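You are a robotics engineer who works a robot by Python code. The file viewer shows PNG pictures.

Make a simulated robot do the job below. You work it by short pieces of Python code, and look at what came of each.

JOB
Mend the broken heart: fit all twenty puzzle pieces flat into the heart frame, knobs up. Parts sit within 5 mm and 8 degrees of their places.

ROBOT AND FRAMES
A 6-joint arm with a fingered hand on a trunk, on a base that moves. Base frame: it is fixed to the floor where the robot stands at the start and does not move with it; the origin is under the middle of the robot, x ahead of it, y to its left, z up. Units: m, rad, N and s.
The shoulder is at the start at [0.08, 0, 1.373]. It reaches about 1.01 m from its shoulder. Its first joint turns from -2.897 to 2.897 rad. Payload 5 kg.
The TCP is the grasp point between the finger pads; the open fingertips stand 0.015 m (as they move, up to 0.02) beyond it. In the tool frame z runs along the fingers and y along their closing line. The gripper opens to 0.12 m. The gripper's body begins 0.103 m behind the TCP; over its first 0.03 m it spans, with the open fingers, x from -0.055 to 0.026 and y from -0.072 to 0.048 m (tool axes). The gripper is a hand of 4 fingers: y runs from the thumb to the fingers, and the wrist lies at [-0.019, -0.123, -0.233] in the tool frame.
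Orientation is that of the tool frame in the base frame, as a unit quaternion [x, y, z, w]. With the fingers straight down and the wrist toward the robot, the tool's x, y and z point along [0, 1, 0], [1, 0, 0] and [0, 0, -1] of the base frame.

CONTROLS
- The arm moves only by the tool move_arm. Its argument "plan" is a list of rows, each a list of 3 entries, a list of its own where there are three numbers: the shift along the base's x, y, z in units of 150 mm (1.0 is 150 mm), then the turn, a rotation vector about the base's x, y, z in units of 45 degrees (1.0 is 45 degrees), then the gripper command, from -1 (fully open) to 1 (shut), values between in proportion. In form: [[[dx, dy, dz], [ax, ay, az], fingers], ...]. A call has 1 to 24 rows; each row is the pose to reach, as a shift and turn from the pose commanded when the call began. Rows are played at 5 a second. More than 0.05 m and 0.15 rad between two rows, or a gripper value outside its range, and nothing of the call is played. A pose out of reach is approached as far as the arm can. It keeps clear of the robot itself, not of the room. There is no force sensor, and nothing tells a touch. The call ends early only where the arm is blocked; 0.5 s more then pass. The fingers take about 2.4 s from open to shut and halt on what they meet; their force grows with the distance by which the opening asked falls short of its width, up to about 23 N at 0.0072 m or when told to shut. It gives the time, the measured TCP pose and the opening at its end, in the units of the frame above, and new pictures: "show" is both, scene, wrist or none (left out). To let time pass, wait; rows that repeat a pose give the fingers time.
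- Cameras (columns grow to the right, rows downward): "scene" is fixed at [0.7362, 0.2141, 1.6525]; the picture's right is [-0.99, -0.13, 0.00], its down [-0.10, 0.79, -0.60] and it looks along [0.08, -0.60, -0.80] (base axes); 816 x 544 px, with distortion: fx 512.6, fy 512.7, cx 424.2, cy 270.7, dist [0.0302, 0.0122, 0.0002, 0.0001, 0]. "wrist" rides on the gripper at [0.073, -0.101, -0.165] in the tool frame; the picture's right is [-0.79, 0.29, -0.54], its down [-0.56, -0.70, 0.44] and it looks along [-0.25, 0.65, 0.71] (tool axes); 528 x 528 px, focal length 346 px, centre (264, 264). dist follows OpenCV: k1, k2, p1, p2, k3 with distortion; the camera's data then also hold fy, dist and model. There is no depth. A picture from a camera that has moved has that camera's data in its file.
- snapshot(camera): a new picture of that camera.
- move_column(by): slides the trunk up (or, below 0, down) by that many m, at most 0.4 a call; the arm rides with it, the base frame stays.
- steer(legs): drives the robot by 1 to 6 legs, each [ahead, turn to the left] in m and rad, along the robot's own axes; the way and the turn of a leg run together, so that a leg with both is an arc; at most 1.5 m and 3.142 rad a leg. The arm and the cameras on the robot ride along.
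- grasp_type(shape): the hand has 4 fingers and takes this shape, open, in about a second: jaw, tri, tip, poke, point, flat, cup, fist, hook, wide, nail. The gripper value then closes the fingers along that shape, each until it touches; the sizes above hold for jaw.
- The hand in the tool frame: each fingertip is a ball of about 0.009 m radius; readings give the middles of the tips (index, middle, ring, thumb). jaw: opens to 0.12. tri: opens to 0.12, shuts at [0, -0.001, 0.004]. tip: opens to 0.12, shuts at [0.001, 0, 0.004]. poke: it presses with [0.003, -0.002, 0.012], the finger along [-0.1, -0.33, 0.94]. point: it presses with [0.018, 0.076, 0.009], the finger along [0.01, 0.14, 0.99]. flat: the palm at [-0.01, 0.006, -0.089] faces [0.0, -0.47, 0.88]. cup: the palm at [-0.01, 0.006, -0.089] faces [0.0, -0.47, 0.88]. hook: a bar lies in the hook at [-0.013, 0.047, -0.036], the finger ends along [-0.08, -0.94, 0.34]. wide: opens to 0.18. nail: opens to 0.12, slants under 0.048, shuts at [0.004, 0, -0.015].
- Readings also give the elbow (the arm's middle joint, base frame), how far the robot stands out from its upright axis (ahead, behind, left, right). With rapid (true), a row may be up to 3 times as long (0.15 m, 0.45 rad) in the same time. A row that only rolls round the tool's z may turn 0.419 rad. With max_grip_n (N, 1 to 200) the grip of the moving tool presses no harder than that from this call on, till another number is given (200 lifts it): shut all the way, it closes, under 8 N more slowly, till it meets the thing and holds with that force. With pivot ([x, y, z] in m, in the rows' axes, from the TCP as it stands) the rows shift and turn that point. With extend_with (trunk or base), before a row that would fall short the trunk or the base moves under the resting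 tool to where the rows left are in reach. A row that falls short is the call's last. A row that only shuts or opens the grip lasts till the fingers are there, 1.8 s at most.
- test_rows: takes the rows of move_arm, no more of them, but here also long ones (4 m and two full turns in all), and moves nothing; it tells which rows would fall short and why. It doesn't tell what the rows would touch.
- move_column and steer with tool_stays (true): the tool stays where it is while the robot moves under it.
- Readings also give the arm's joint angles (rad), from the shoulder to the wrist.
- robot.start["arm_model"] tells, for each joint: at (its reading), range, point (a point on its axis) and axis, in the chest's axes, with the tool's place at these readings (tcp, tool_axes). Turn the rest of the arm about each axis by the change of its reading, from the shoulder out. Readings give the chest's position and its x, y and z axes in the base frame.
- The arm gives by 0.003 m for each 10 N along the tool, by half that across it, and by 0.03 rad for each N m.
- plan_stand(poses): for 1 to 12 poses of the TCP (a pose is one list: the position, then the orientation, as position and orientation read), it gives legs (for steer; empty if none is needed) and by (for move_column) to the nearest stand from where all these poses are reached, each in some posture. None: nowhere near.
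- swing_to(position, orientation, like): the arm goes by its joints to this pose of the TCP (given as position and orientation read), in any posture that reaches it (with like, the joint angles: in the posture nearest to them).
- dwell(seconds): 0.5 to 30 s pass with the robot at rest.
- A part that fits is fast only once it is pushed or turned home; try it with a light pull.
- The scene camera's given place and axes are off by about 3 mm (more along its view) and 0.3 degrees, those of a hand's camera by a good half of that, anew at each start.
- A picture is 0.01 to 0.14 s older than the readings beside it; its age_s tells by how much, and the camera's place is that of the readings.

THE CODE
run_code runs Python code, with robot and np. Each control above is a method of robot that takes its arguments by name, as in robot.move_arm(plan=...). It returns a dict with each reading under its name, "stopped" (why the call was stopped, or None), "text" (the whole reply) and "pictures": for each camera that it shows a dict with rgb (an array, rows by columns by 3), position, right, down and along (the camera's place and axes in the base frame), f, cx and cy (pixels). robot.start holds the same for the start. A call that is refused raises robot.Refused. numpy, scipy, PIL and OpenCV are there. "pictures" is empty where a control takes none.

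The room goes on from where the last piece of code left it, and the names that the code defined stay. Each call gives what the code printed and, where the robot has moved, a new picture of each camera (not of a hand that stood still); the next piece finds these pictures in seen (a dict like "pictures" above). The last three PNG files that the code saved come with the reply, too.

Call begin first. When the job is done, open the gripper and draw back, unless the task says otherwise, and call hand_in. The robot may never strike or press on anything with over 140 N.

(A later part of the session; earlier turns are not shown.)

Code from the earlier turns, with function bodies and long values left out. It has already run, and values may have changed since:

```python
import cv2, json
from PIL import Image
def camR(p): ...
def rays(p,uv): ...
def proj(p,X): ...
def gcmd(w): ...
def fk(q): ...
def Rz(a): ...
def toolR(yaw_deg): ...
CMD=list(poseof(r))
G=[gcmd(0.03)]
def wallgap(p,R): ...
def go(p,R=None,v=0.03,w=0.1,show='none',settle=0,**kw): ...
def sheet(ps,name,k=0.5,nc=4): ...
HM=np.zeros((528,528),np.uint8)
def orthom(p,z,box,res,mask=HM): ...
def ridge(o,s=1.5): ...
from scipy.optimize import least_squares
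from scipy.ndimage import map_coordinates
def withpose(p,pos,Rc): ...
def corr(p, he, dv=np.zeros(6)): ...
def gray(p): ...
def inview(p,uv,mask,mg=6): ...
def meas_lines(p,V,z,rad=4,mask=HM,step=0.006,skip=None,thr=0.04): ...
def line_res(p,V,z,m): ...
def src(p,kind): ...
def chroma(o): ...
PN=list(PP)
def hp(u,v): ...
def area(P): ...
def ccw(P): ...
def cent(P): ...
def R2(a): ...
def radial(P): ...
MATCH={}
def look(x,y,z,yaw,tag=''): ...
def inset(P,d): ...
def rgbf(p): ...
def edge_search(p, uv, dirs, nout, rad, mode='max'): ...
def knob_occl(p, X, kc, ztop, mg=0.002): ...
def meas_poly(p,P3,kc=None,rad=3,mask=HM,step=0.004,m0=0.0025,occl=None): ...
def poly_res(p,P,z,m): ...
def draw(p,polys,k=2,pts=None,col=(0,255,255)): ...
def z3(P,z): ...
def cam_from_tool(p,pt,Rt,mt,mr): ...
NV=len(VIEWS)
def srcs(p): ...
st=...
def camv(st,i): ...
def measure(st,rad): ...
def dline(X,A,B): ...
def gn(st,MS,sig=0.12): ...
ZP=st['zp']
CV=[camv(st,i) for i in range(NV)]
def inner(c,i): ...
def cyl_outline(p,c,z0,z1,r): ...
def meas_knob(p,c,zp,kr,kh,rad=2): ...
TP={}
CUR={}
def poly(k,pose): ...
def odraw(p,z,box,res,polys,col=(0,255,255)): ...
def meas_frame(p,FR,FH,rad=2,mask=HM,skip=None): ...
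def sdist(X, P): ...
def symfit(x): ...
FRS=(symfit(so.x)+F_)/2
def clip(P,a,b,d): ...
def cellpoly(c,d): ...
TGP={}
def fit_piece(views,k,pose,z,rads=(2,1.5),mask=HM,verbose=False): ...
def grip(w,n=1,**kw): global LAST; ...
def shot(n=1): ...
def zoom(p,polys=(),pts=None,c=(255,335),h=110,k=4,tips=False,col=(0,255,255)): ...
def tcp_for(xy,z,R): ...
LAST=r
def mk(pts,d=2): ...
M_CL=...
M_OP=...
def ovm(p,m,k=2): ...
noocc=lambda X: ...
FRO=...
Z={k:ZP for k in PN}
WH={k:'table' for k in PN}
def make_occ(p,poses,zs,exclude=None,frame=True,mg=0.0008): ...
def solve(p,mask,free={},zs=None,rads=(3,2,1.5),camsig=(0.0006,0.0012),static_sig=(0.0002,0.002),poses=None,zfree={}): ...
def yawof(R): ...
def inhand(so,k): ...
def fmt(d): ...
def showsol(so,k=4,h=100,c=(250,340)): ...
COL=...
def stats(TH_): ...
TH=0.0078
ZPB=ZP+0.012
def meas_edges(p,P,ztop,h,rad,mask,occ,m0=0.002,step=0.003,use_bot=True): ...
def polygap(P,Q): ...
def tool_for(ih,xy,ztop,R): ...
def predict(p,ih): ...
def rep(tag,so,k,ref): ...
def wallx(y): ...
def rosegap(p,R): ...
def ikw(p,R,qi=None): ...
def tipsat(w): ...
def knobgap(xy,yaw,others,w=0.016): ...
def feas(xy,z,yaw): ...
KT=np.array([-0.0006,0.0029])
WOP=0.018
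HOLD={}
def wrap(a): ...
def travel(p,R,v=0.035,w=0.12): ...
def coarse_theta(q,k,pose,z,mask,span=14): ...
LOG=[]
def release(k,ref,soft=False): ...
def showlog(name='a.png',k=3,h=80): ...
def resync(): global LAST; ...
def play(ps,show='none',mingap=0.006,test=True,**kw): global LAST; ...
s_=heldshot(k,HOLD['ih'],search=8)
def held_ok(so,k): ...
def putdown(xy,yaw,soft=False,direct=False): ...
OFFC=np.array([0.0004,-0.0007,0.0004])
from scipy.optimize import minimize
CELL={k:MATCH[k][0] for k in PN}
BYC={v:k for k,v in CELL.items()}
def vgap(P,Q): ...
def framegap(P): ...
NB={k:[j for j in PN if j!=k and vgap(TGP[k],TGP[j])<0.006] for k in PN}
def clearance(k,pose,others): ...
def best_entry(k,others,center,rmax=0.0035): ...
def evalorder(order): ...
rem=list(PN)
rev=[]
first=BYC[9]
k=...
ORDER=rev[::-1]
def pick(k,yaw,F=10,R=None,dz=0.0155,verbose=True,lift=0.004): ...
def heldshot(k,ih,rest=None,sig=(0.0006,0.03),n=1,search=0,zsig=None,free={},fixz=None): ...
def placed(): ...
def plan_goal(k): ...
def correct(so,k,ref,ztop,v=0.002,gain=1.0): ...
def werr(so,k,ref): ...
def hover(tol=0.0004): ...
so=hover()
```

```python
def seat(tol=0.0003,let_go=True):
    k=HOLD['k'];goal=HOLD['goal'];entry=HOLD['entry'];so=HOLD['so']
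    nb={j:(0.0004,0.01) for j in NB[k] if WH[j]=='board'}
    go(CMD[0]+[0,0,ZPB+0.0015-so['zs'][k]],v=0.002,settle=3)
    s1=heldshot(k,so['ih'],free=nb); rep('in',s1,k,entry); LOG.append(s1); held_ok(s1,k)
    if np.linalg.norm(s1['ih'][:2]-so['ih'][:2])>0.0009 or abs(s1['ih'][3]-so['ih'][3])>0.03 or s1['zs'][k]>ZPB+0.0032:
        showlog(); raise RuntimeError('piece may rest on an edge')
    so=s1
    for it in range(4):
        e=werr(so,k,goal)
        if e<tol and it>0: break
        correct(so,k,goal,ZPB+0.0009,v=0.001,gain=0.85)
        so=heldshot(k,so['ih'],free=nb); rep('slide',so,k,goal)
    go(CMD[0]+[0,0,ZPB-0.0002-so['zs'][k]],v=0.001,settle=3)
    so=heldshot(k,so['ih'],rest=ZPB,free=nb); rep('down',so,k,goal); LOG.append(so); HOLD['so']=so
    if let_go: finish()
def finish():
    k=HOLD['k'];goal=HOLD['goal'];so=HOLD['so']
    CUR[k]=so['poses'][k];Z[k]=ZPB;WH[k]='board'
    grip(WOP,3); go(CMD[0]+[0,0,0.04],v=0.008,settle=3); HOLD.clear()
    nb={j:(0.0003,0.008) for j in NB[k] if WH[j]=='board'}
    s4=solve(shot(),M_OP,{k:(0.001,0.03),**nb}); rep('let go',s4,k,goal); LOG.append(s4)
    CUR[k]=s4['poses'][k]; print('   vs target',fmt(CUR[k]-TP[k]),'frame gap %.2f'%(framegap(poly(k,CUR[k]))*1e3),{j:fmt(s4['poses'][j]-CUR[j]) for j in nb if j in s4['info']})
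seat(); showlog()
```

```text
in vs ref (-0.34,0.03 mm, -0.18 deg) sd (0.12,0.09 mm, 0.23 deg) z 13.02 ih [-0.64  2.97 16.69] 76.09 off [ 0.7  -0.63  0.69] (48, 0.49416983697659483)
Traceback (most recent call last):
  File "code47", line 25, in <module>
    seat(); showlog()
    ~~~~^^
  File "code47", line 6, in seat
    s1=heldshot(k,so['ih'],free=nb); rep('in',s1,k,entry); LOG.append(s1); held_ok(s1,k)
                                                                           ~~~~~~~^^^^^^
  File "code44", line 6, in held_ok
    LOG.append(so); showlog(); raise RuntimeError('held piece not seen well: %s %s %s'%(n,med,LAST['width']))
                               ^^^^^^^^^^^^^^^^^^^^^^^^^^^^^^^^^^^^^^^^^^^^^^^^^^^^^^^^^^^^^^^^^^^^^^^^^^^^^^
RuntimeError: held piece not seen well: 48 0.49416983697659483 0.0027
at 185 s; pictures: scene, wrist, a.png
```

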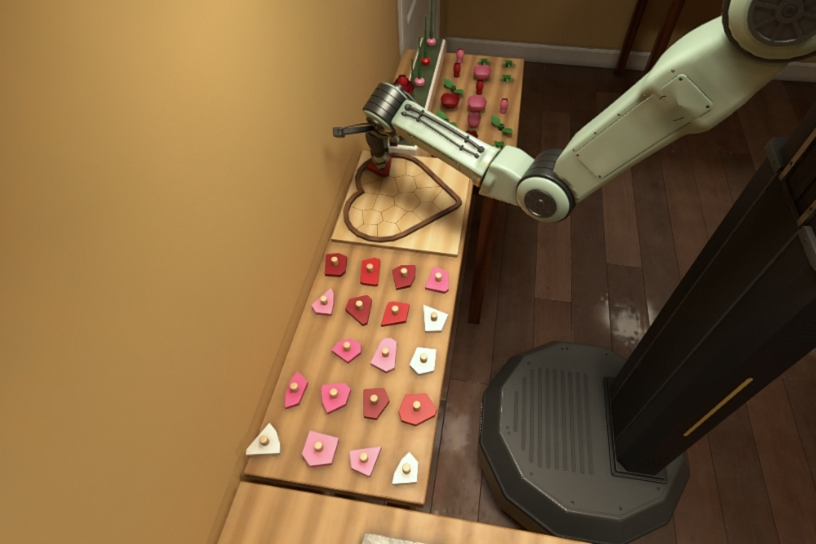

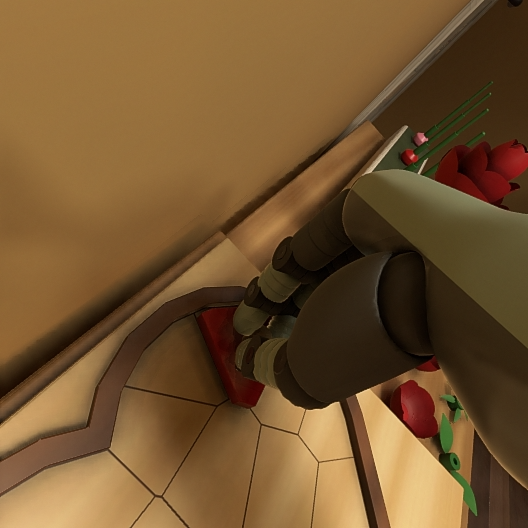

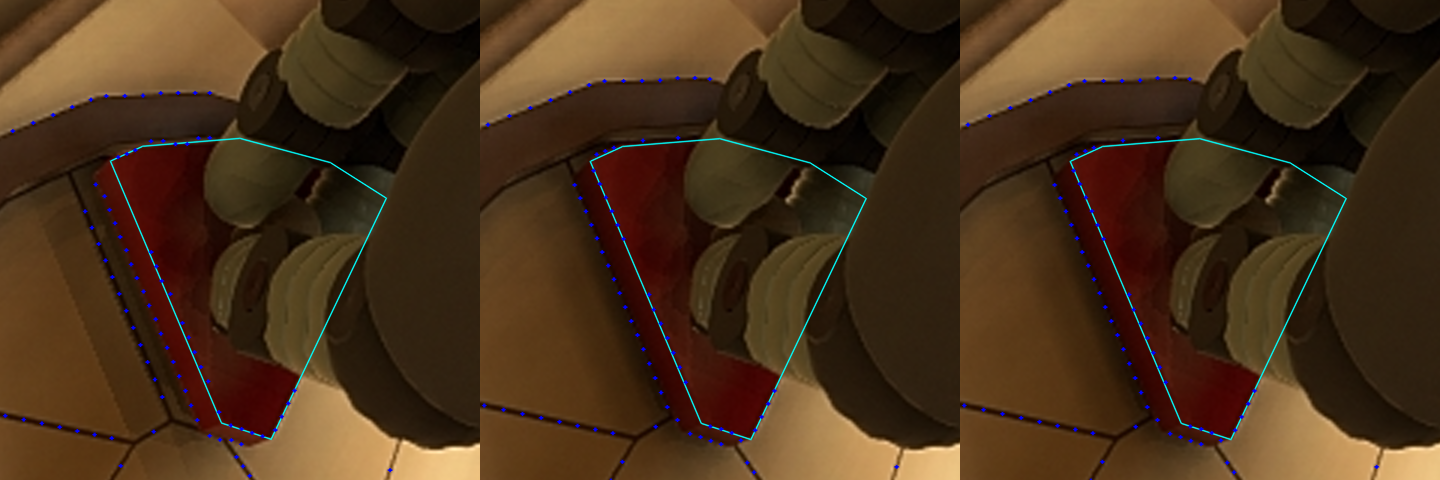

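```python
_meas_edges0=meas_edges
def meas_edges(p,P,ztop,h,rad,mask,occ,m0=0.002,step=0.003,use_bot=True):
    if P is not FRO and P[:,1].mean()<-0.48 and ztop<ZPB+0.006: use_bot=False; step=0.002
    return _meas_edges0(p,P,ztop,h,rad,mask,occ,m0,step,use_bot)
def edge_search(p,uv,dirs,nout,rad,mode='max'):
    ss=np.arange(-rad-1,rad+1.01,0.25); tt=np.linspace(-1,1,5)
    P=uv[:,None,None,:]+ss[None,:,None,None]*nout[:,None,None,:]+tt[None,None,:,None]*dirs[:,None,None,:]
    pr=np.stack([map_coordinates(c,[P[...,1],P[...,0]],order=1,mode='nearest').mean(2) for c in rgbf(p)],-1)
    g=np.linalg.norm(pr[:,4:]-pr[:,:-4],axis=-1); g=(g[:,2:]+2*g[:,1:-1]+g[:,:-2])/4; s2=ss[3:-3]
    pk=(g[:,1:-1]>=g[:,:-2])&(g[:,1:-1]>=g[:,2:])
    k=np.argmax(g[:,1:-1]*pk*np.exp(-0.5*(s2[1:-1]/(rad*0.9))**2),1)+1; I=np.arange(len(k))
    a,b,c=g[I,k-1],g[I,k],g[I,k+1]; den=a-2*b+c
    off=np.where(den<0,0.5*(a-c)/np.minimum(den,-1e-9),0); ok=(b>=a)&(b>=c)&(b>0.45)
    return uv+nout*(s2[k]+0.25*off)[:,None],ok,b
SIGH=(0.0003,0.012)
def seat(tol=0.0003,let_go=True,lower=True):
    k=HOLD['k'];goal=HOLD['goal'];entry=HOLD['entry'];so=HOLD['so']
    nb={j:(0.0004,0.01) for j in NB[k] if WH[j]=='board'}
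    if lower: go(CMD[0]+[0,0,ZPB+0.0015-so['zs'][k]],v=0.002,settle=3)
    s1=heldshot(k,so['ih'],free=nb,n=2); rep('in',s1,k,entry); LOG.append(s1); held_ok(s1,k)
    if np.linalg.norm(s1['ih'][:2]-so['ih'][:2])>0.0009 or abs(s1['ih'][3]-so['ih'][3])>0.03 or s1['zs'][k]>ZPB+0.0032:
        showlog(); raise RuntimeError('piece may rest on an edge')
    so=s1
    for it in range(4):
        e=werr(so,k,goal)
        if e<tol and it>0: break
        correct(so,k,goal,ZPB+0.0009,v=0.001,gain=0.85)
        so=heldshot(k,so['ih'],free=nb,n=2,sig=SIGH); rep('slide',so,k,goal)
    go(CMD[0]+[0,0,ZPB-0.0002-so['zs'][k]],v=0.001,settle=3)
    so=heldshot(k,so['ih'],rest=ZPB,free=nb,n=2,sig=SIGH); rep('down',so,k,goal); LOG.append(so); HOLD['so']=so
    if let_go: finish()
LOG[:]=LOG[:1]
seat(lower=False); showlog()
```

```text
in vs ref (0.30,-0.61 mm, 0.69 deg) sd (0.11,0.09 mm, 0.21 deg) z 13.04 ih [-0.16  3.74 16.63] 76.96 off [ 0.7  -0.65  0.64] (47, 0.18222934056436785)
slide vs ref (-0.28,0.01 mm, 0.27 deg) sd (0.10,0.08 mm, 0.20 deg) z 12.60 ih [ 0.01  3.88 16.66] 77.04 off [ 0.51 -0.86  0.38] (46, 0.12262542599097677)
slide vs ref (-0.43,0.01 mm, -0.20 deg) sd (0.09,0.08 mm, 0.19 deg) z 13.46 ih [-0.13  3.81 16.7 ] 77.08 off [ 0.29 -0.89  0.98] (47, 0.12728100211156432)
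slide vs ref (0.40,0.21 mm, -0.28 deg) sd (0.10,0.08 mm, 0.20 deg) z 13.32 ih [-0.38  3.63 16.78] 76.98 off [ 1.03 -0.81  1.49] (48, 0.131051492145017)
slide vs ref (0.08,0.06 mm, 0.20 deg) sd (0.09,0.08 mm, 0.19 deg) z 12.21 ih [-0.38  3.62 16.81] 76.97 off [ 1.05 -0.78  0.83] (49, 0.07604539423420524)
down vs ref (0.03,0.02 mm, 0.18 deg) sd (0.09,0.08 mm, 0.20 deg) z 12.24 ih [-0.4   3.63 16.83] 76.96 off [ 1.03 -0.8   1.29] (49, 0.10432302035994975)
let go vs ref (0.73,-0.01 mm, 2.29 deg) sd (0.09,0.07 mm, 0.20 deg) z 12.00 ih [ 0.53  3.84 56.79] 79.07 off [ 0.83 -0.53  1.  ] (67, 0.10867803469341748)
   vs target (0.88,-0.25 mm, 2.29 deg) frame gap -0.94 {}
at 193 s; pictures: scene, wrist, a.png
```

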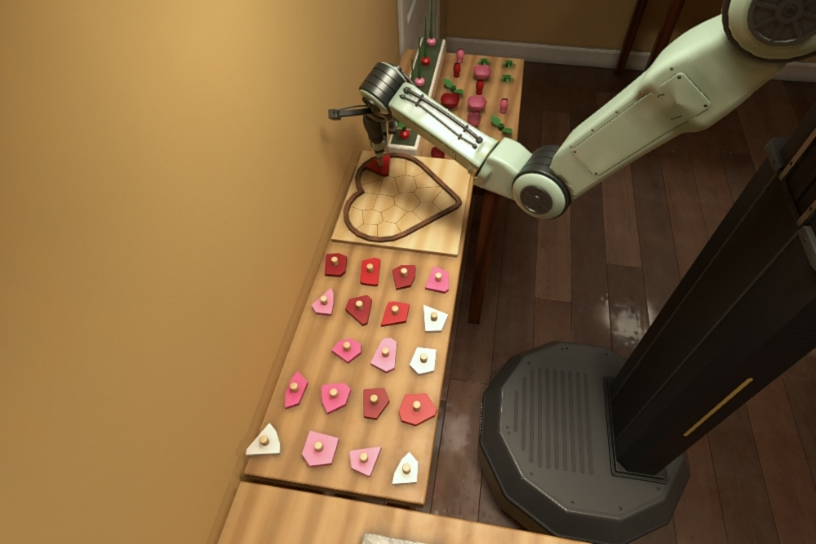

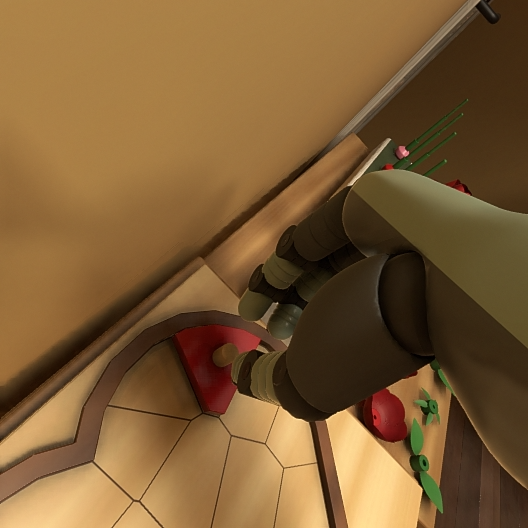

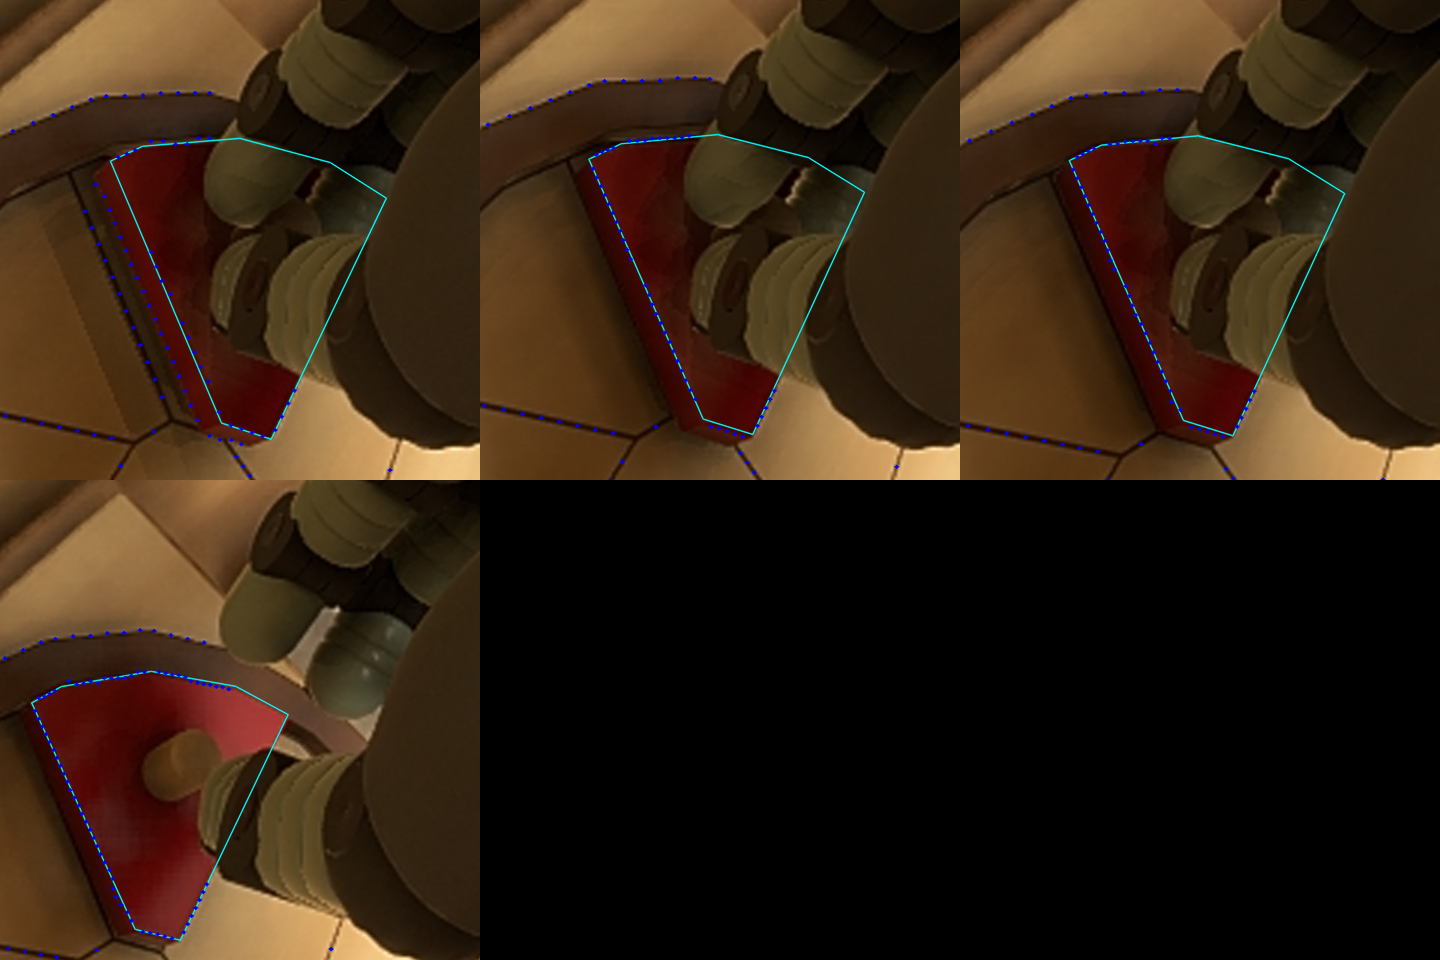

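```python
def multifit(qs,k,zfree=True,rads=(2.5,1.5,1.5),mask=M_OP):
    pose=CUR[k].copy(); z=Z[k]
    for rad in rads:
        ob=[]
        for q in qs:
            ps={j:CUR[j] for j in PN}; ps[k]=pose
            m=meas_edges(q,poly(k,pose),z,TH,rad,mask,make_occ(q,ps,Z,k))
            if len(m): ob.append((q['position'],rays(q,m[:,1:3]),m[:,0].astype(int),m[:,3]))
        def f(x):
            P=poly(k,pose+x[:3]*[1e-3,1e-3,0.03]); out=[]
            for o,d,E,kind in ob:
                zz=z+x[3]*1e-3-TH*kind; X=o[:2]+d[:,:2]*((zz-o[2])/d[:,2])[:,None]; out.append(dline(X,P[E],P[(E+1)%len(P)])[0]*1e3)
            return np.r_[np.concatenate(out),x[:3]*0.03,x[3]*(0.03 if zfree else 100)]
        so=least_squares(f,np.zeros(4),loss='cauchy',f_scale=0.1*rad); pose=pose+so.x[:3]*[1e-3,1e-3,0.03]; z+=so.x[3]*1e-3
    return pose,z,np.median(np.abs(so.fun)),len(so.fun)
def lookb(x,y,z,yaw,free={}):
    travel([x,y,z],toolR(yaw)); return solve(shot(2),M_OP,free)
ss=[lookb(*a,free={'A2':(0.001,0.03)}) for a in ((0.96,-0.75,0.885,-35),(0.96,-0.75,0.885,5),(0.90,-0.75,0.885,-10))]
for x in ss: rep('view',x,'A2',TP['A2'])
pose,z,med,n=multifit([x['q'] for x in ss],'A2'); print(fmt(pose-TP['A2']),(z-ZP)*1e3,med,n,framegap(poly('A2',pose)))
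box=(0.915,1.005,-0.765,-0.675)
sheet([odraw(x['q'],z,box,0.00017,[poly('A2',pose)]) for x in ss],'a.png',1,3)
```

```text
view vs ref (0.51,-0.14 mm, 1.66 deg) sd (0.06,0.09 mm, 0.15 deg) z 12.00 ih [ 26.84 -20.27  66.44] 37.23 off [ 0.4  -1.08  1.39] (72, 0.07428769464001947)
view vs ref (0.93,0.28 mm, 1.84 deg) sd (0.06,0.06 mm, 0.12 deg) z 12.00 ih [34.15  1.67 67.06] -2.76 off [ 0.93 -1.36  1.94] (94, 0.05619600066035513)
view vs ref (0.85,0.19 mm, 1.97 deg) sd (0.06,0.06 mm, 0.14 deg) z 12.00 ih [43.76 52.28 67.87] 12.36 off [ 0.53 -1.17  2.38] (99, 0.07946003880148671)
(0.48,0.34 mm, 1.77 deg) 12.744510044968349 0.09677257881550354 269 -3.087666780922842e-05
at 200 s; pictures: scene, wrist, a.png
```

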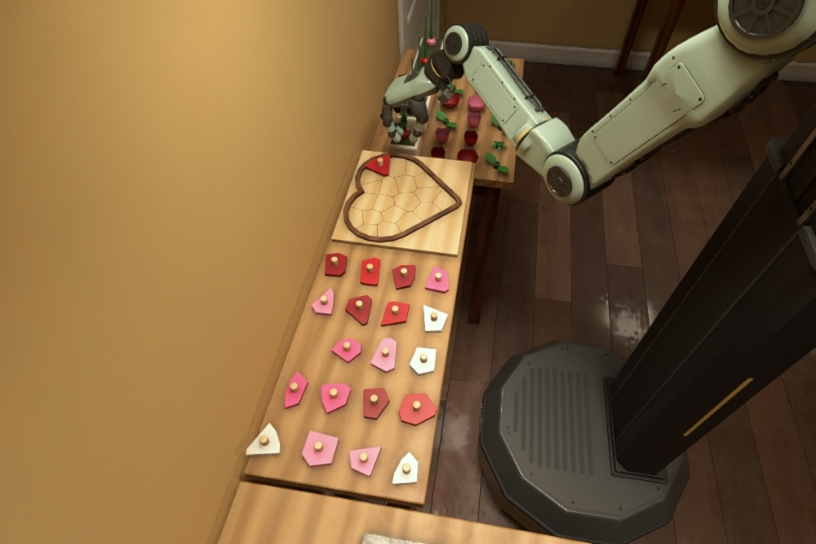

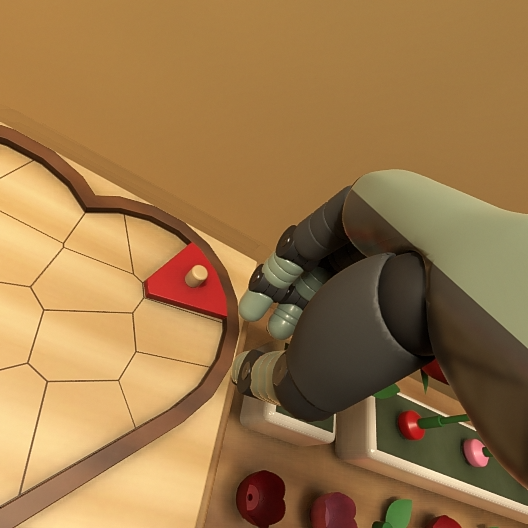

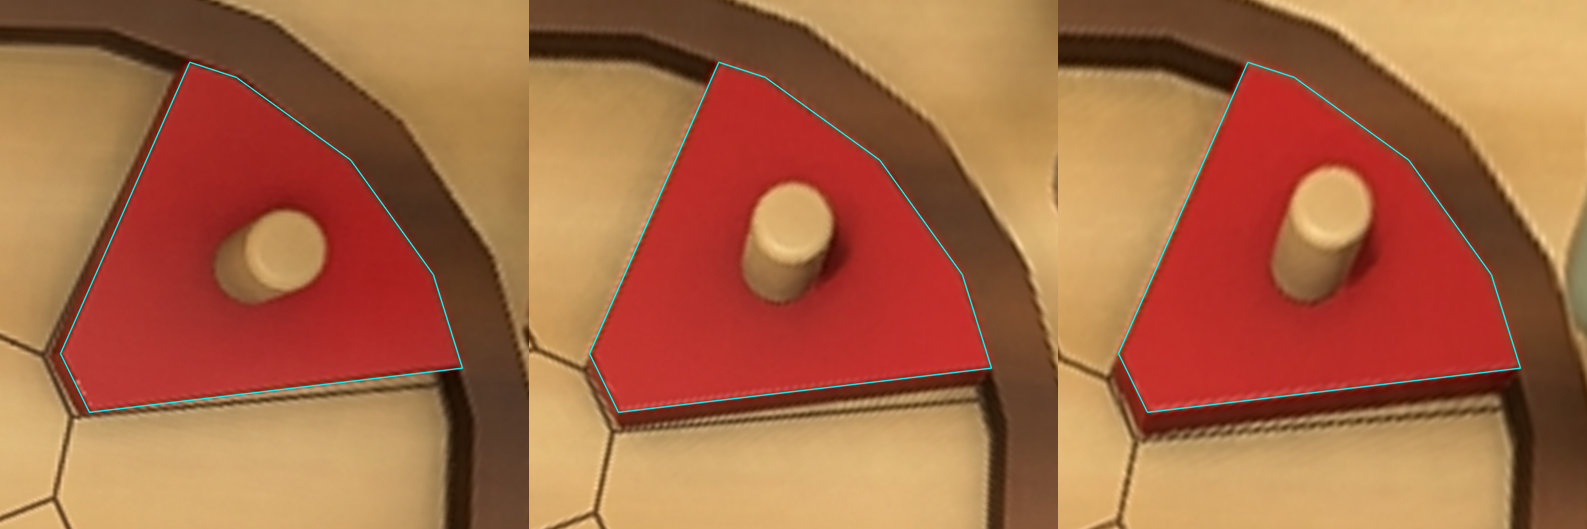

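```python
CUR['A2']=pose.copy()
def br(im,g=0.55): return (255*np.clip(im/160.,0,1)**g).astype(np.uint8)
ims=[]
for x in LOG[-2:]:
    q=dict(x['q']); q['rgb']=br(q['rgb'])
    ims.append(odraw(q,ZPB,(0.915,1.005,-0.765,-0.675),0.00012,[poly('A2',HOLD.get('goal',TP['A2']))]))
sheet(ims,'a.png',1,2)
sheet([cv2.resize(br(x['q']['rgb'][290:430,160:300]),None,fx=5,fy=5,interpolation=cv2.INTER_CUBIC) for x in LOG[-2:]],'b.png',1,2)
```

```text
at 200 s; pictures: a.png, b.png
```

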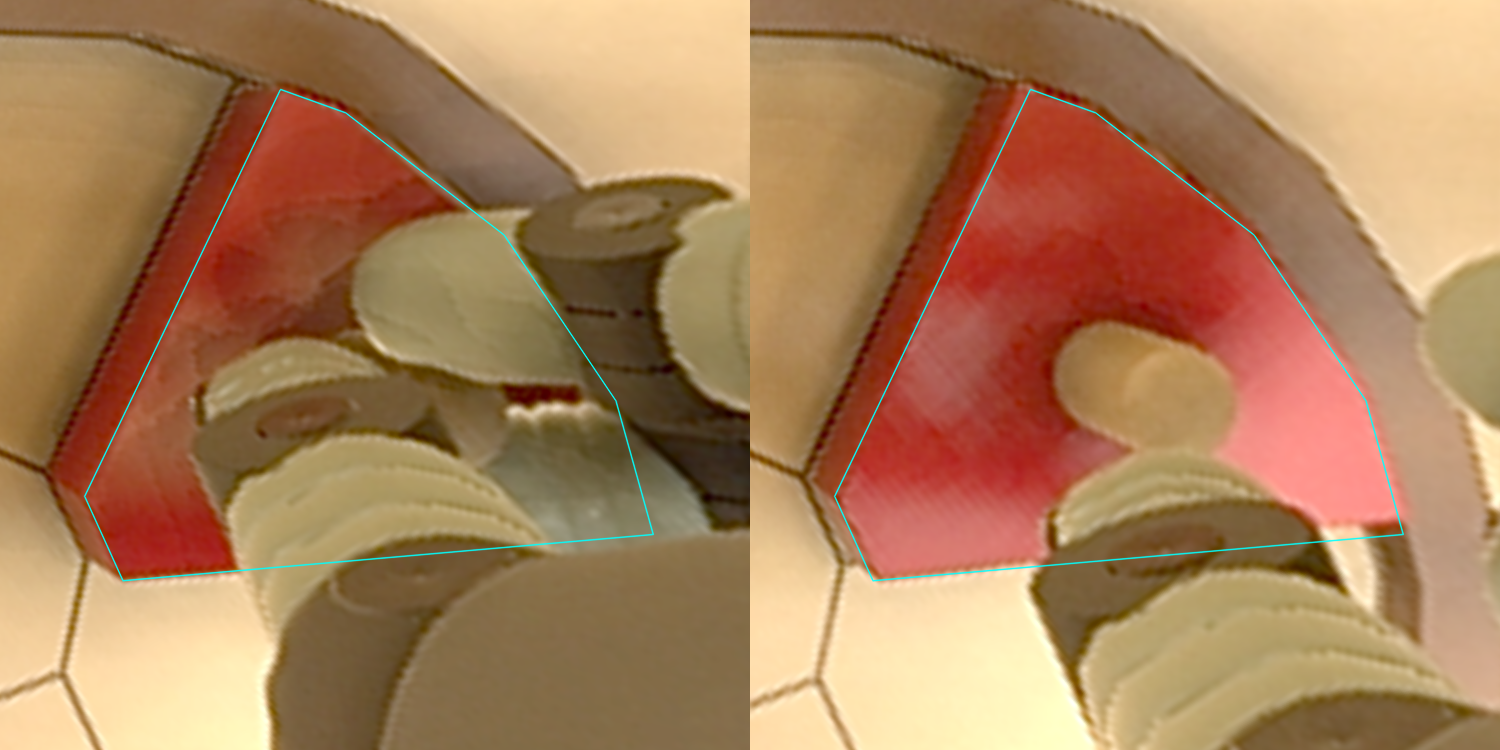

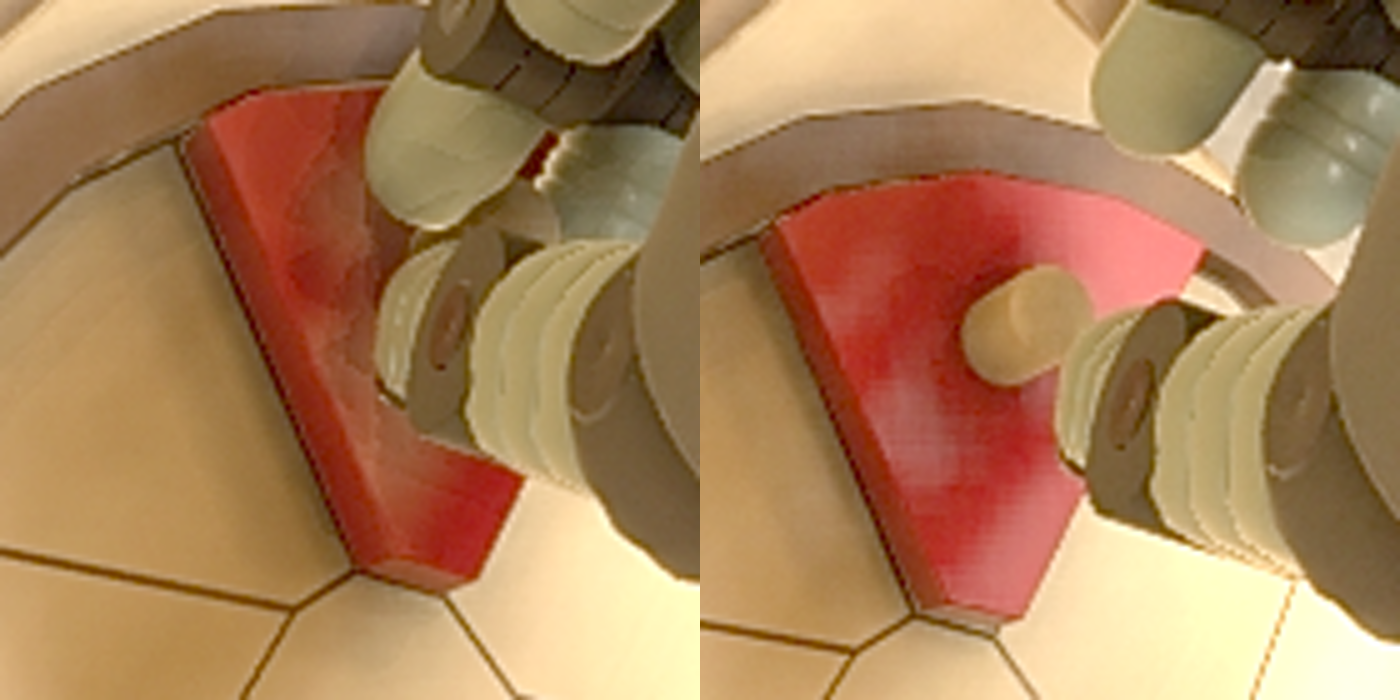

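```python
OFFC=np.array([0.0006,-0.0008,0.0009])
def nbfree(k,s=(0.0004,0.01)): return {j:s for j in NB[k] if WH[j]=='board'}
def regrip(k,yaw,F=3,dz=0.0155):
    R=toolR(yaw); kt=R@np.r_[KT,0]
    assert knobgap(CUR[k][:2],yaw,[CUR[j][:2] for j in placed() if j!=k],WOP)>0.0015
    travel(np.r_[CUR[k][:2],Z[k]+0.036]-kt-OFFC,R)
    s0=solve(shot(2),M_OP,{k:(0.0005,0.01)}); off=s0['q']['tp']-CMD[0]; rep(k+' above',s0,k,TP[k]); CUR[k]=s0['poses'][k]
    go(np.r_[CUR[k][:2],Z[k]+dz]-kt-off,R,v=0.007,settle=2)
    grip(0.0,5,max_grip_n=F)
    p=shot(); ih=np.r_[p['tR'].T@(np.r_[CUR[k][:2],Z[k]]-(CMD[0]+off)),CUR[k][2]-yawof(R)]
    s1=heldshot(k,ih,search=8,sig=(0.001,0.03),fixz=Z[k],n=2,free=nbfree(k)); rep(k+' closed',s1,k,TP[k])
    HOLD.clear(); HOLD.update(k=k,ih=s1['ih'],so=s1); LOG[:]=[s0,s1]
def slide(tol=0.0003,n=4,dz=0.0,gain=0.85):
    k=HOLD['k'];goal=HOLD['goal'];so=HOLD['so']
    for it in range(n):
        if werr(so,k,goal)<tol: break
        correct(so,k,goal,so['zs'][k]+(dz if it==0 else 0),v=0.001,gain=gain)
        so=heldshot(k,so['ih'],fixz=ZPB,free=nbfree(k),n=2,sig=(0.0005,0.02)); rep('slide',so,k,goal)
    HOLD['so']=so; LOG.append(so)
regrip('A2',5); HOLD['goal']=plan_goal('A2')[0]
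slide()
go(CMD[0]+[0,0,-0.0005],settle=3); so=heldshot('A2',HOLD['so']['ih'],fixz=ZPB,n=2); rep('pressed',so,'A2',HOLD['goal']); HOLD['so']=so
finish(); showlog()
```

```text
A2 above vs ref (0.80,0.38 mm, 1.58 deg) sd (0.09,0.08 mm, 0.24 deg) z 12.00 ih [ 0.26  3.67 36.08] -3.03 off [ 0.07 -1.57  0.97] (45, 0.061617054611272024)
A2 closed vs ref (0.07,0.75 mm, 0.87 deg) sd (0.08,0.10 mm, 0.22 deg) z 12.00 ih [-0.32  3.11 16.42] -3.73 off [-0.84 -1.45  1.88] (37, 0.08043518012664154)
A2 cell 20 goal bias [ 0.15 -0.24] gaps: frame 0.32 [] entry [-2.2  2.7] clearance 3.40
slide vs ref (0.20,0.84 mm, 0.47 deg) sd (0.08,0.09 mm, 0.19 deg) z 12.00 ih [-0.4   2.65 16.22] -3.62 off [-0.17 -0.65  1.69] (41, 0.06337708439189656)
slide vs ref (0.35,0.70 mm, 0.17 deg) sd (0.08,0.08 mm, 0.19 deg) z 12.00 ih [ 0.12  2.67 16.3 ] -3.44 off [ 0.07 -0.62  1.75] (40, 0.020316830804927064)
slide vs ref (0.35,0.70 mm, 0.18 deg) sd (0.08,0.08 mm, 0.19 deg) z 12.00 ih [ 0.33  2.73 16.33] -3.45 off [ 0.31 -0.25  1.78] (38, 0.014957923785107328)
slide vs ref (0.32,0.72 mm, 0.05 deg) sd (0.08,0.08 mm, 0.21 deg) z 12.00 ih [ 0.5   2.79 16.3 ] -3.14 off [0.55 0.18 1.75] (35, 0.012326409722195411)
pressed vs ref (0.31,0.73 mm, 0.06 deg) sd (0.08,0.08 mm, 0.20 deg) z 12.00 ih [ 0.52  2.8  16.29] -3.13 off [0.53 0.18 2.24] (36, 0.014162689848917429)
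let go vs ref (0.11,0.91 mm, 0.18 deg) sd (0.06,0.07 mm, 0.13 deg) z 12.00 ih [ 1.85  2.7  54.88] -2.93 off [ 0.21 -0.94  0.83] (71, 0.02876818777223719)
   vs target (0.26,0.66 mm, 0.18 deg) frame gap 0.62 {}
at 213 s; pictures: scene, wrist, a.png
```

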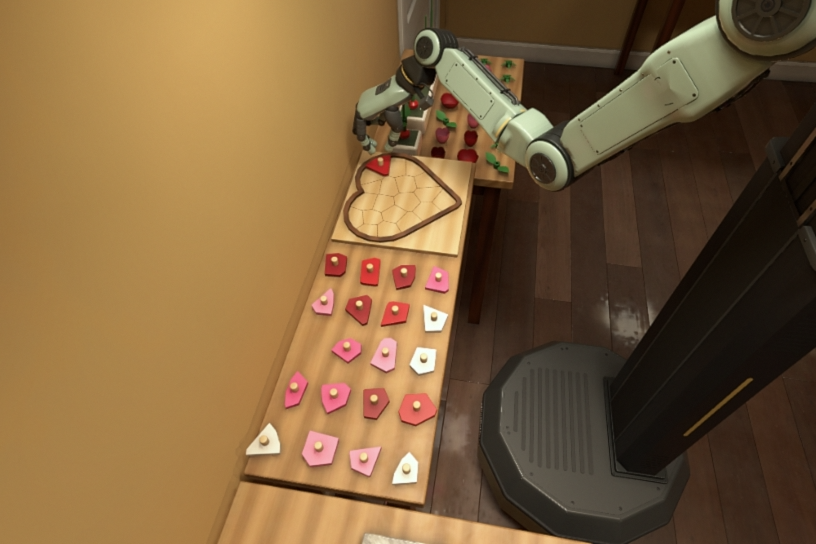

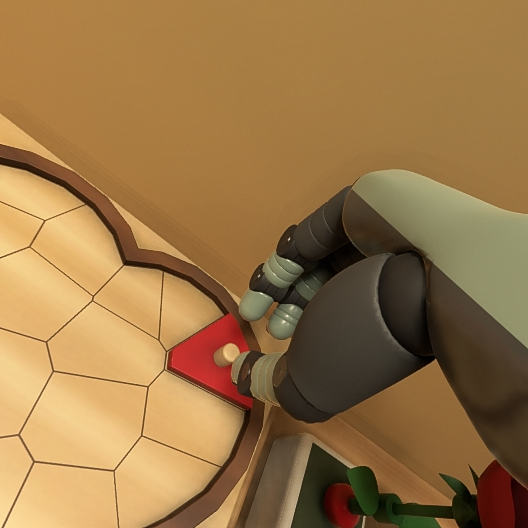

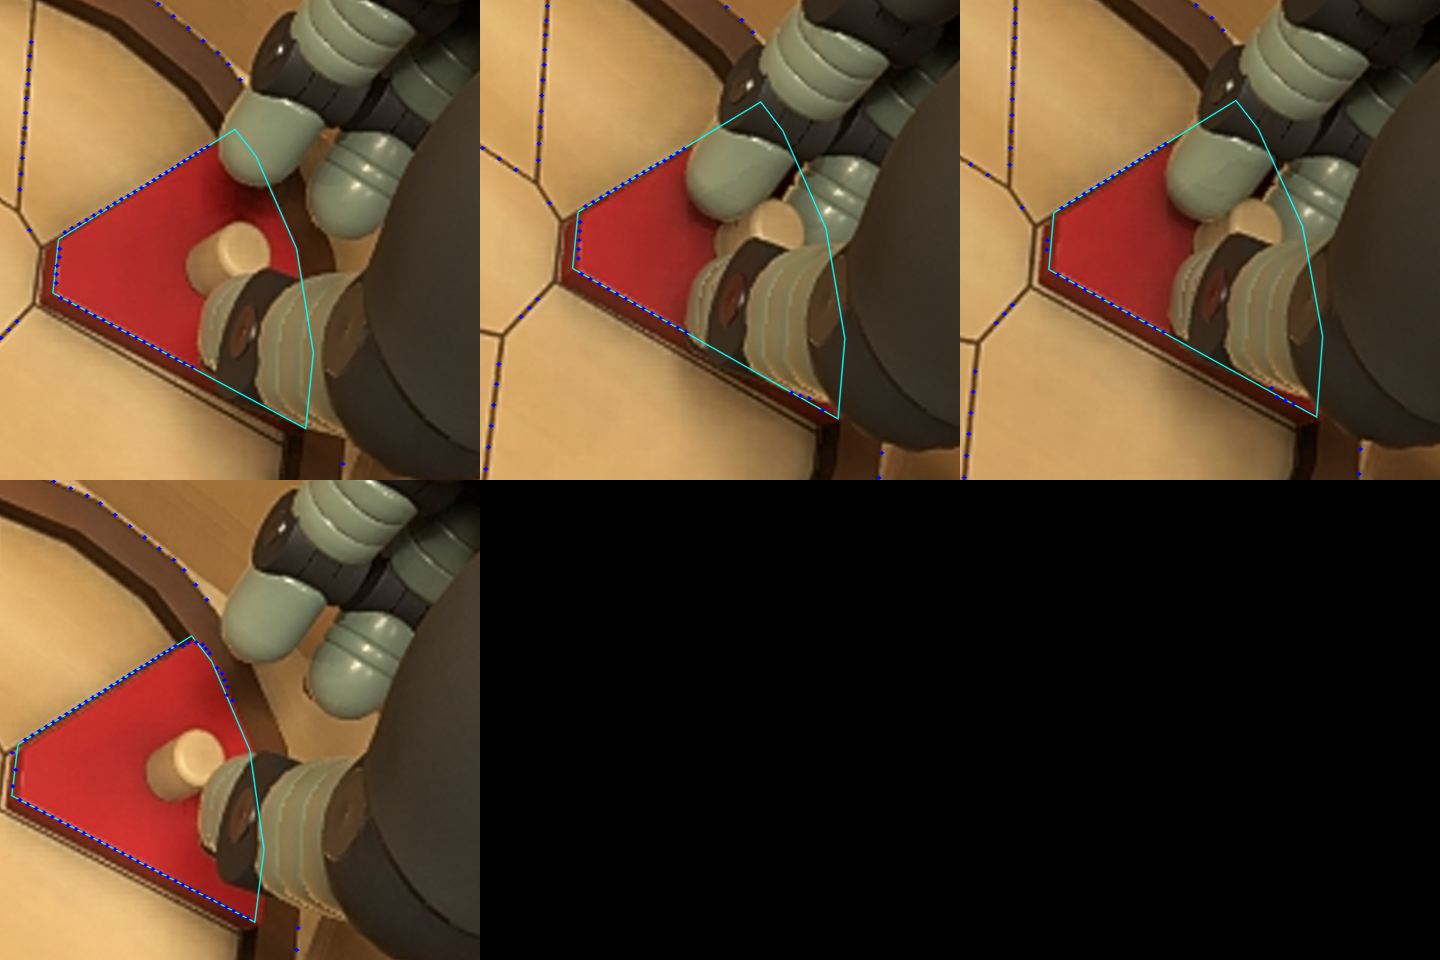

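```python
def rgbl(p):
    if 'rl' not in p: p['rl']=[p['rgb'][...,c].astype(np.float32) for c in range(3)]
    return p['rl']
WOOD=np.array([0.78,0.55,0.28]);WOOD/=np.linalg.norm(WOOD)
def chroma_search(p,uv,dirs,nout,rad):
    ss=np.arange(-rad-3,rad+3.01,0.25); tt=np.linspace(-1,1,5)
    P=uv[:,None,None,:]+ss[None,:,None,None]*nout[:,None,None,:]+tt[None,None,:,None]*dirs[:,None,None,:]
    pr=np.stack([map_coordinates(c,[P[...,1],P[...,0]],order=1,mode='nearest').mean(2) for c in rgbl(p)],-1)
    ci=pr[:,:5].mean(1); v=ci-(ci@WOOD)[:,None]*WOOD; nv=np.linalg.norm(v,axis=1); v/=nv[:,None]+1e-6
    f=(pr*v[:,None]).sum(2); f=(f[:,2:]+2*f[:,1:-1]+f[:,:-2])/4; s2=ss[1:-1]
    g=f[:,:-8]-f[:,8:]; s3=s2[4:-4]; pk=(g[:,1:-1]>=g[:,:-2])&(g[:,1:-1]>=g[:,2:])&(np.abs(s3[1:-1])<=rad+0.3)
    k=np.argmax(g[:,1:-1]*pk*np.exp(-0.5*(s3[1:-1]/rad)**2),1)+1; I=np.arange(len(k))
    a,b,c=g[I,k-1],g[I,k],g[I,k+1]; den=a-2*b+c
    off=np.where(den<0,0.5*(a-c)/np.minimum(den,-1e-9),0); ok=(b>=a)&(b>=c)&(b>np.maximum(4,0.25*nv))&(np.abs(s3[k])<=rad+0.3)
    return uv+nout*(s3[k]+0.25*off)[:,None],ok,b
def meas_top(p,P,ztop,rad,mask,occ,m0=0.002,step=0.002,chroma=True,bias=0.0):
    n=len(P);Xs=[];Ds=[];Es=[]
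    for i in range(n):
        a,b=P[i],P[(i+1)%n]; L=np.linalg.norm(b-a)
        if L<0.0035: continue
        ts=np.array([0.5]) if L<2*m0+0.002 else np.linspace(m0/L,1-m0/L,int((L-2*m0)/step)+2)
        Xs.append(a+np.outer(ts,b-a)); Ds.append(np.tile((b-a)/L,(len(ts),1))); Es+=[i]*len(ts)
    X=z3(np.vstack(Xs),ztop);D=z3(np.vstack(Ds),0);N=np.c_[D[:,1],-D[:,0],D[:,2]];E=np.array(Es)
    fr=((X-p['position'])@camR(p))[:,2]>0.05
    X,D,N,E=X[fr],D[fr],N[fr],E[fr]
    if not len(X): return np.zeros((0,4))
    uv=proj(p,X); vis=inview(p,uv,mask)
    if not vis.any(): return np.zeros((0,4))
    d=proj(p,X+D*0.001)-uv; nn=np.c_[-d[:,1],d[:,0]]; nn/=np.linalg.norm(nn,axis=1,keepdims=True)
    nn*=np.sign(((proj(p,X+N*0.001)-uv)*nn).sum(1))[:,None]
    side=((proj(p,X-[0,0,TH])-uv)*nn).sum(1); vis&=~occ(X); out=[]
    # is there a piece across this edge?
    Y=X[:,:2]+N[:,:2]*0.0035; across=np.zeros(len(X),bool); c=cent(P)
    if ztop<ZPB+0.004:
        for j in placed():
            if 0.012<np.linalg.norm(CUR[j][:2]-c)<0.085: across|=sdist(Y,poly(j,CUR[j]))<0
    for fn,sel in ((edge_search,(side>2.8)|across&(side<0.6)),(chroma_search if chroma else edge_search,(side<0.6)&~across)):
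        sel=sel&vis
        if fn is chroma_search: sel&=inview(p,uv-nn*4,mask)
        if sel.any():
            m,ok,b=fn(p,uv[sel],d[sel],nn[sel],rad); out.append(np.c_[E[sel],m,np.zeros(len(m))][ok])
    return np.vstack(out) if out else np.zeros((0,4))
C0_={k:np.r_[cent(st['P'][k]),0] for k in PN}
rows=[]
for i in range(9,NV):
    q=CV[i]
    for k in PN:
        if k in ('D1','D3','B2','A2') or np.linalg.norm(CUR[k][:2]-q['position'][:2])>0.25: continue
        P=poly(k,CUR[k]); m=meas_top(q,P,ZP,1.5,HM,make_occ(q,{k:CUR[k]},Z,k,frame=False))
        if not len(m): continue
        a=m[:,0].astype(int); d=rays(q,m[:,1:3]);o=q['position']; d=d*((ZP-o[2])/d[:,2])[:,None]; X=o+d
        r_,nn,t=dline(X[:,:2],P[a],P[(a+1)%len(P)]); tanv=(nn*d[:,:2]).sum(1)/d[:,2]
        rows+=[('wplrd'.index(COL[k]),0,tanv[j],r_[j]*1e3) for j in range(len(m))]
rows=np.array(rows)
for c in range(5):
    out=[]
    for lo,hi in ((-2,-0.5),(-0.5,-0.2),(-0.2,0.1),(0.1,0.6),(0.6,2)):
        x=rows[(rows[:,0]==c)&(rows[:,2]>lo)&(rows[:,2]<=hi),3]
        out.append('%5.2f±%.2f(%d)'%(np.median(x),np.median(np.abs(x-np.median(x))),len(x)) if len(x) else '-')
    print('wplrd'[c],*out)
def meas_edges(p,P,ztop,h,rad,mask,occ,m0=0.002,step=0.003,use_bot=True):
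    if P is not FRO and P[:,1].mean()<-0.48: 
        m=meas_top(p,P,ztop,rad,mask,occ)
        return m
    return _meas_edges0(p,P,ztop,h,rad,mask,occ,m0,step,use_bot)
for x in ss+[LOG[0],LOG[-1]]:
    so=solve(x['q'],M_OP,{'A2':(0.001,0.03)},poses={**CUR,'A2':x['poses']['A2']}); rep('again',so,'A2',TP['A2']); print(framegap(poly('A2',so['poses']['A2'])))
Image.fromarray(showsol(so,5,80,(220,350))).save('a.png')
```

```text
w  0.08±0.07(134)  0.03±0.07(251)  0.00±0.07(276)  0.15±0.09(213)  0.07±0.08(67)
p  0.06±0.06(248)  0.01±0.10(309)  0.06±0.10(326) -0.01±0.12(388)  0.03±0.09(122)
l  0.07±0.06(503) -0.05±0.08(548) -0.07±0.08(445)  0.02±0.10(589)  0.06±0.09(193)
r -0.07±0.07(206) -0.10±0.07(355)  0.01±0.10(319) -0.19±0.13(330) -0.02±0.09(71)
d -0.11±0.06(516) -0.10±0.06(422) -0.02±0.11(465) -0.25±0.15(607) -0.13±0.11(112)
again vs ref (0.61,-0.16 mm, 1.45 deg) sd (0.06,0.08 mm, 0.16 deg) z 12.00 ih [ 26.87 -20.18  66.49] 37.01 off [ 0.4  -0.99  1.47] (72, 0.06256724929856218)
-0.0003938112016601439
again vs ref (0.93,0.20 mm, 1.97 deg) sd (0.05,0.06 mm, 0.12 deg) z 12.00 ih [34.07  1.69 67.15] -2.62 off [ 0.92 -1.3   2.06] (94, 0.04324256396164884)
-0.00040258988750837746
again vs ref (0.83,0.20 mm, 1.97 deg) sd (0.06,0.06 mm, 0.14 deg) z 12.00 ih [43.77 52.29 67.97] 12.36 off [ 0.51 -1.12  2.5 ] (99, 0.041507728767598874)
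-0.0003431894713831684
again vs ref (0.80,0.35 mm, 1.48 deg) sd (0.09,0.08 mm, 0.25 deg) z 12.00 ih [ 0.22  3.68 36.13] -3.12 off [ 0.07 -1.55  1.01] (44, 0.06407012431323011)
-5.0383270355088985e-05
again vs ref (0.35,-0.10 mm, 0.18 deg) sd (0.06,0.07 mm, 0.13 deg) z 12.00 ih [ 1.08  2.76 54.89] -2.92 off [ 0.22 -0.94  0.84] (75, 0.06263167709849149)
0.00025196629747012054
at 213 s; pictures: a.png
```

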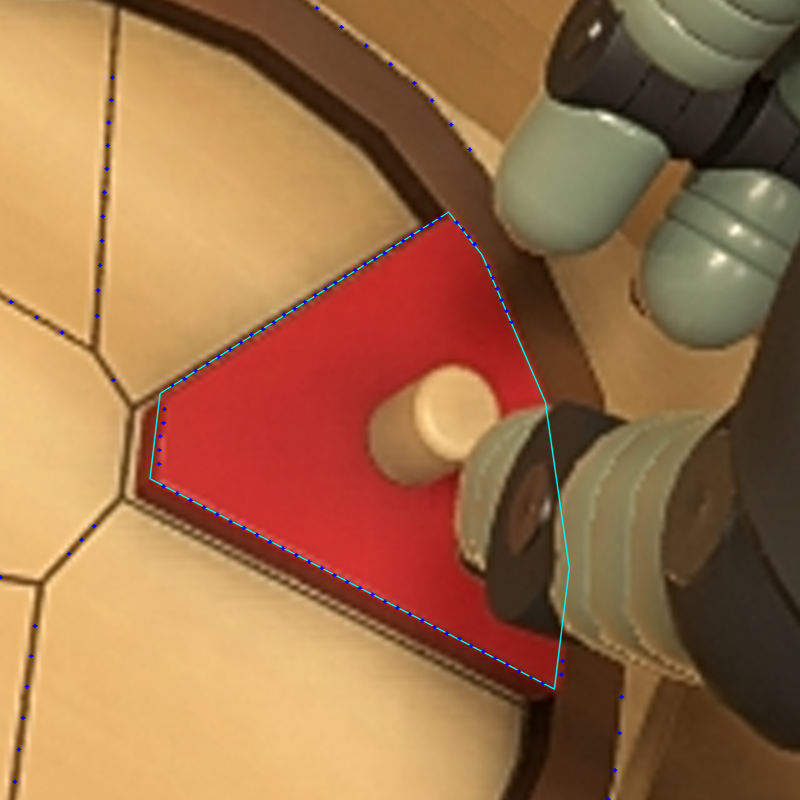

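```python
newA2=so['poses']['A2'].copy(); CUR['A2']=pose.copy()
p_,z_,med,n=multifit([x['q'] for x in ss]+[LOG[0]['q']],'A2'); print(fmt(p_-TP['A2']),(z_-ZP)*1e3,med,n,framegap(poly('A2',p_)))
CUR['A2']=newA2
def turn_gaps(k,xy,a0,a1): return min(min(polygap(poly(k,np.r_[xy,np.radians(a)]),poly(j,CUR[j])) for j in PN if j!=k and np.linalg.norm(CUR[j][:2]-xy)<0.12) for a in np.linspace(a0,a1,9))
print(np.degrees(CUR['B4'][2]),turn_gaps('B4',CUR['B4'][:2],55,75),turn_gaps('B4',CUR['B4'][:2],285,305))
print(turn_gaps('B4',np.array([0.99,-0.226]),0,180))
```

```text
(0.70,0.26 mm, 1.87 deg) 12.263955445056984 0.08047561544276521 312 -0.00020852740357306209
180.17824878626726 0.011987931920688265 0.011337035086042363
-0.0060789557047287186
at 213 s; pictures: none, as the robot has not moved
```

```python
ZPB=ZP+0.0122; Z['A2']=ZPB
def putdown(xy,yaw,soft=False,direct=False):
    k=HOLD['k'];ih=HOLD['ih'];R=toolR(yaw); ref=np.r_[xy,ih[3]+np.radians(yaw)]
    gaps=[polygap(poly(k,ref),poly(j,CUR[j])) for j in PN if j!=k]; assert min(gaps)>0.005,min(gaps)
    travel(tool_for(ih,xy,ZP+0.004,R)-OFFC,R)
    s1=heldshot(k,ih,search=14); rep(k+' hover',s1,k,ref); held_ok(s1,k)
    go(CMD[0]+[0,0,ZP-s1['zs'][k]-0.0007],v=0.002,settle=3)
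    s2=heldshot(k,s1['ih'],fixz=ZP); rep(k+' down',s2,k,ref)
    CUR[k]=s2['poses'][k];Z[k]=ZP; LOG.extend([s1,s2])
    return release(k,ref,soft)
def pick_for(k,place_yaw,lo=-60,hi=70):
    y=place_yaw+np.degrees(wrap(CUR[k][2]))-3; print(k,'pick yaw %.0f'%y); assert lo<=y<=hi
    pick(k,y)
pick('B4',60); putdown(CUR['B4'][:2],-50); showlog('b.png')
pick_for('B4',-45); so=hover()
Image.fromarray(showsol(so,3,150,(220,340))).save('a.png')
```

```text
B4 above vs ref (-0.04,0.25 mm, 0.02 deg) sd (0.09,0.10 mm, 0.14 deg) z 0.00 ih [-0.9   3.85 35.78] 120.58 off [-0.35 -1.41  0.65] (59, 0.0638139546097205)
B4 closed vs ref (0.06,-0.52 mm, -2.38 deg) sd (0.09,0.09 mm, 0.14 deg) z 0.00 ih [-0.54  1.78 15.35] 118.24 off [ 0.23 -1.08  0.49] (66, 0.0749603372733676)
B4 lifted vs ref (-0.16,-0.23 mm, -4.25 deg) sd (0.09,0.09 mm, 0.15 deg) z 3.91 ih [-0.34  2.15 15.28] 116.38 off [-0.01 -1.2   0.33] (63, 0.10914171234108547)
clock: 226.7
position: [0.9261, -0.4065, 0.8364]
orientation: [0.94, 0.341, 0.001, 0.006]
width: 0.0
shape: tri
fingertips: [[0.0117, 0.0026, 0.0043], [-0.0119, 0.0024, 0.0016], [-0.0328, -0.0058, -0.0747], [0.0002, -0.0084, 0.0016]]
joint angles: [-0.143, 0.073, 0.0, 1.799, -0.545, -1.496, 0.942]
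elbow: [0.4966, -0.3648, 1.0024]
joints allow a turn about the tool's z of: [1.047, -2.793]
trunk travel left (down, up): [-0.688, 0.152]
robot x, y, heading: [0.3508, -0.3768, -0.009]
stands out: [0.625, 0.296, 0.338, 0.338]
chest position: [0.3494, -0.3728, 1.407]
chest axes: [[0.9999, -0.0108, 0.0015], [0.0108, 0.9999, -0.0001], [-0.0015, 0.0001, 1.0]] (array([ 2.5, -2.1, 10.3]), array([-0.61, -0.34, -0.12]))
Traceback (most recent call last):
  File "code54", line 15, in <module>
    pick('B4',60); putdown(CUR['B4'][:2],-50); showlog('b.png')
                   ~~~~~~~^^^^^^^^^^^^^^^^^^^
  File "code54", line 6, in putdown
    travel(tool_for(ih,xy,ZP+0.004,R)-OFFC,R)
    ~~~~~~^^^^^^^^^^^^^^^^^^^^^^^^^^^^^^^^^^^
  File "code39", line 14, in travel
    return play(ps+[ps[-1]]*3)
  File "code42", line 19, in play
    print(r['text'],e); raise RuntimeError('move did not end as commanded: '+str(r['stopped']))
                        ^^^^^^^^^^^^^^^^^^^^^^^^^^^^^^^^^^^^^^^^^^^^^^^^^^^^^^^^^^^^^^^^^^^^^^^
RuntimeError: move did not end as commanded: None
at 227 s; pictures: scene, wrist
```

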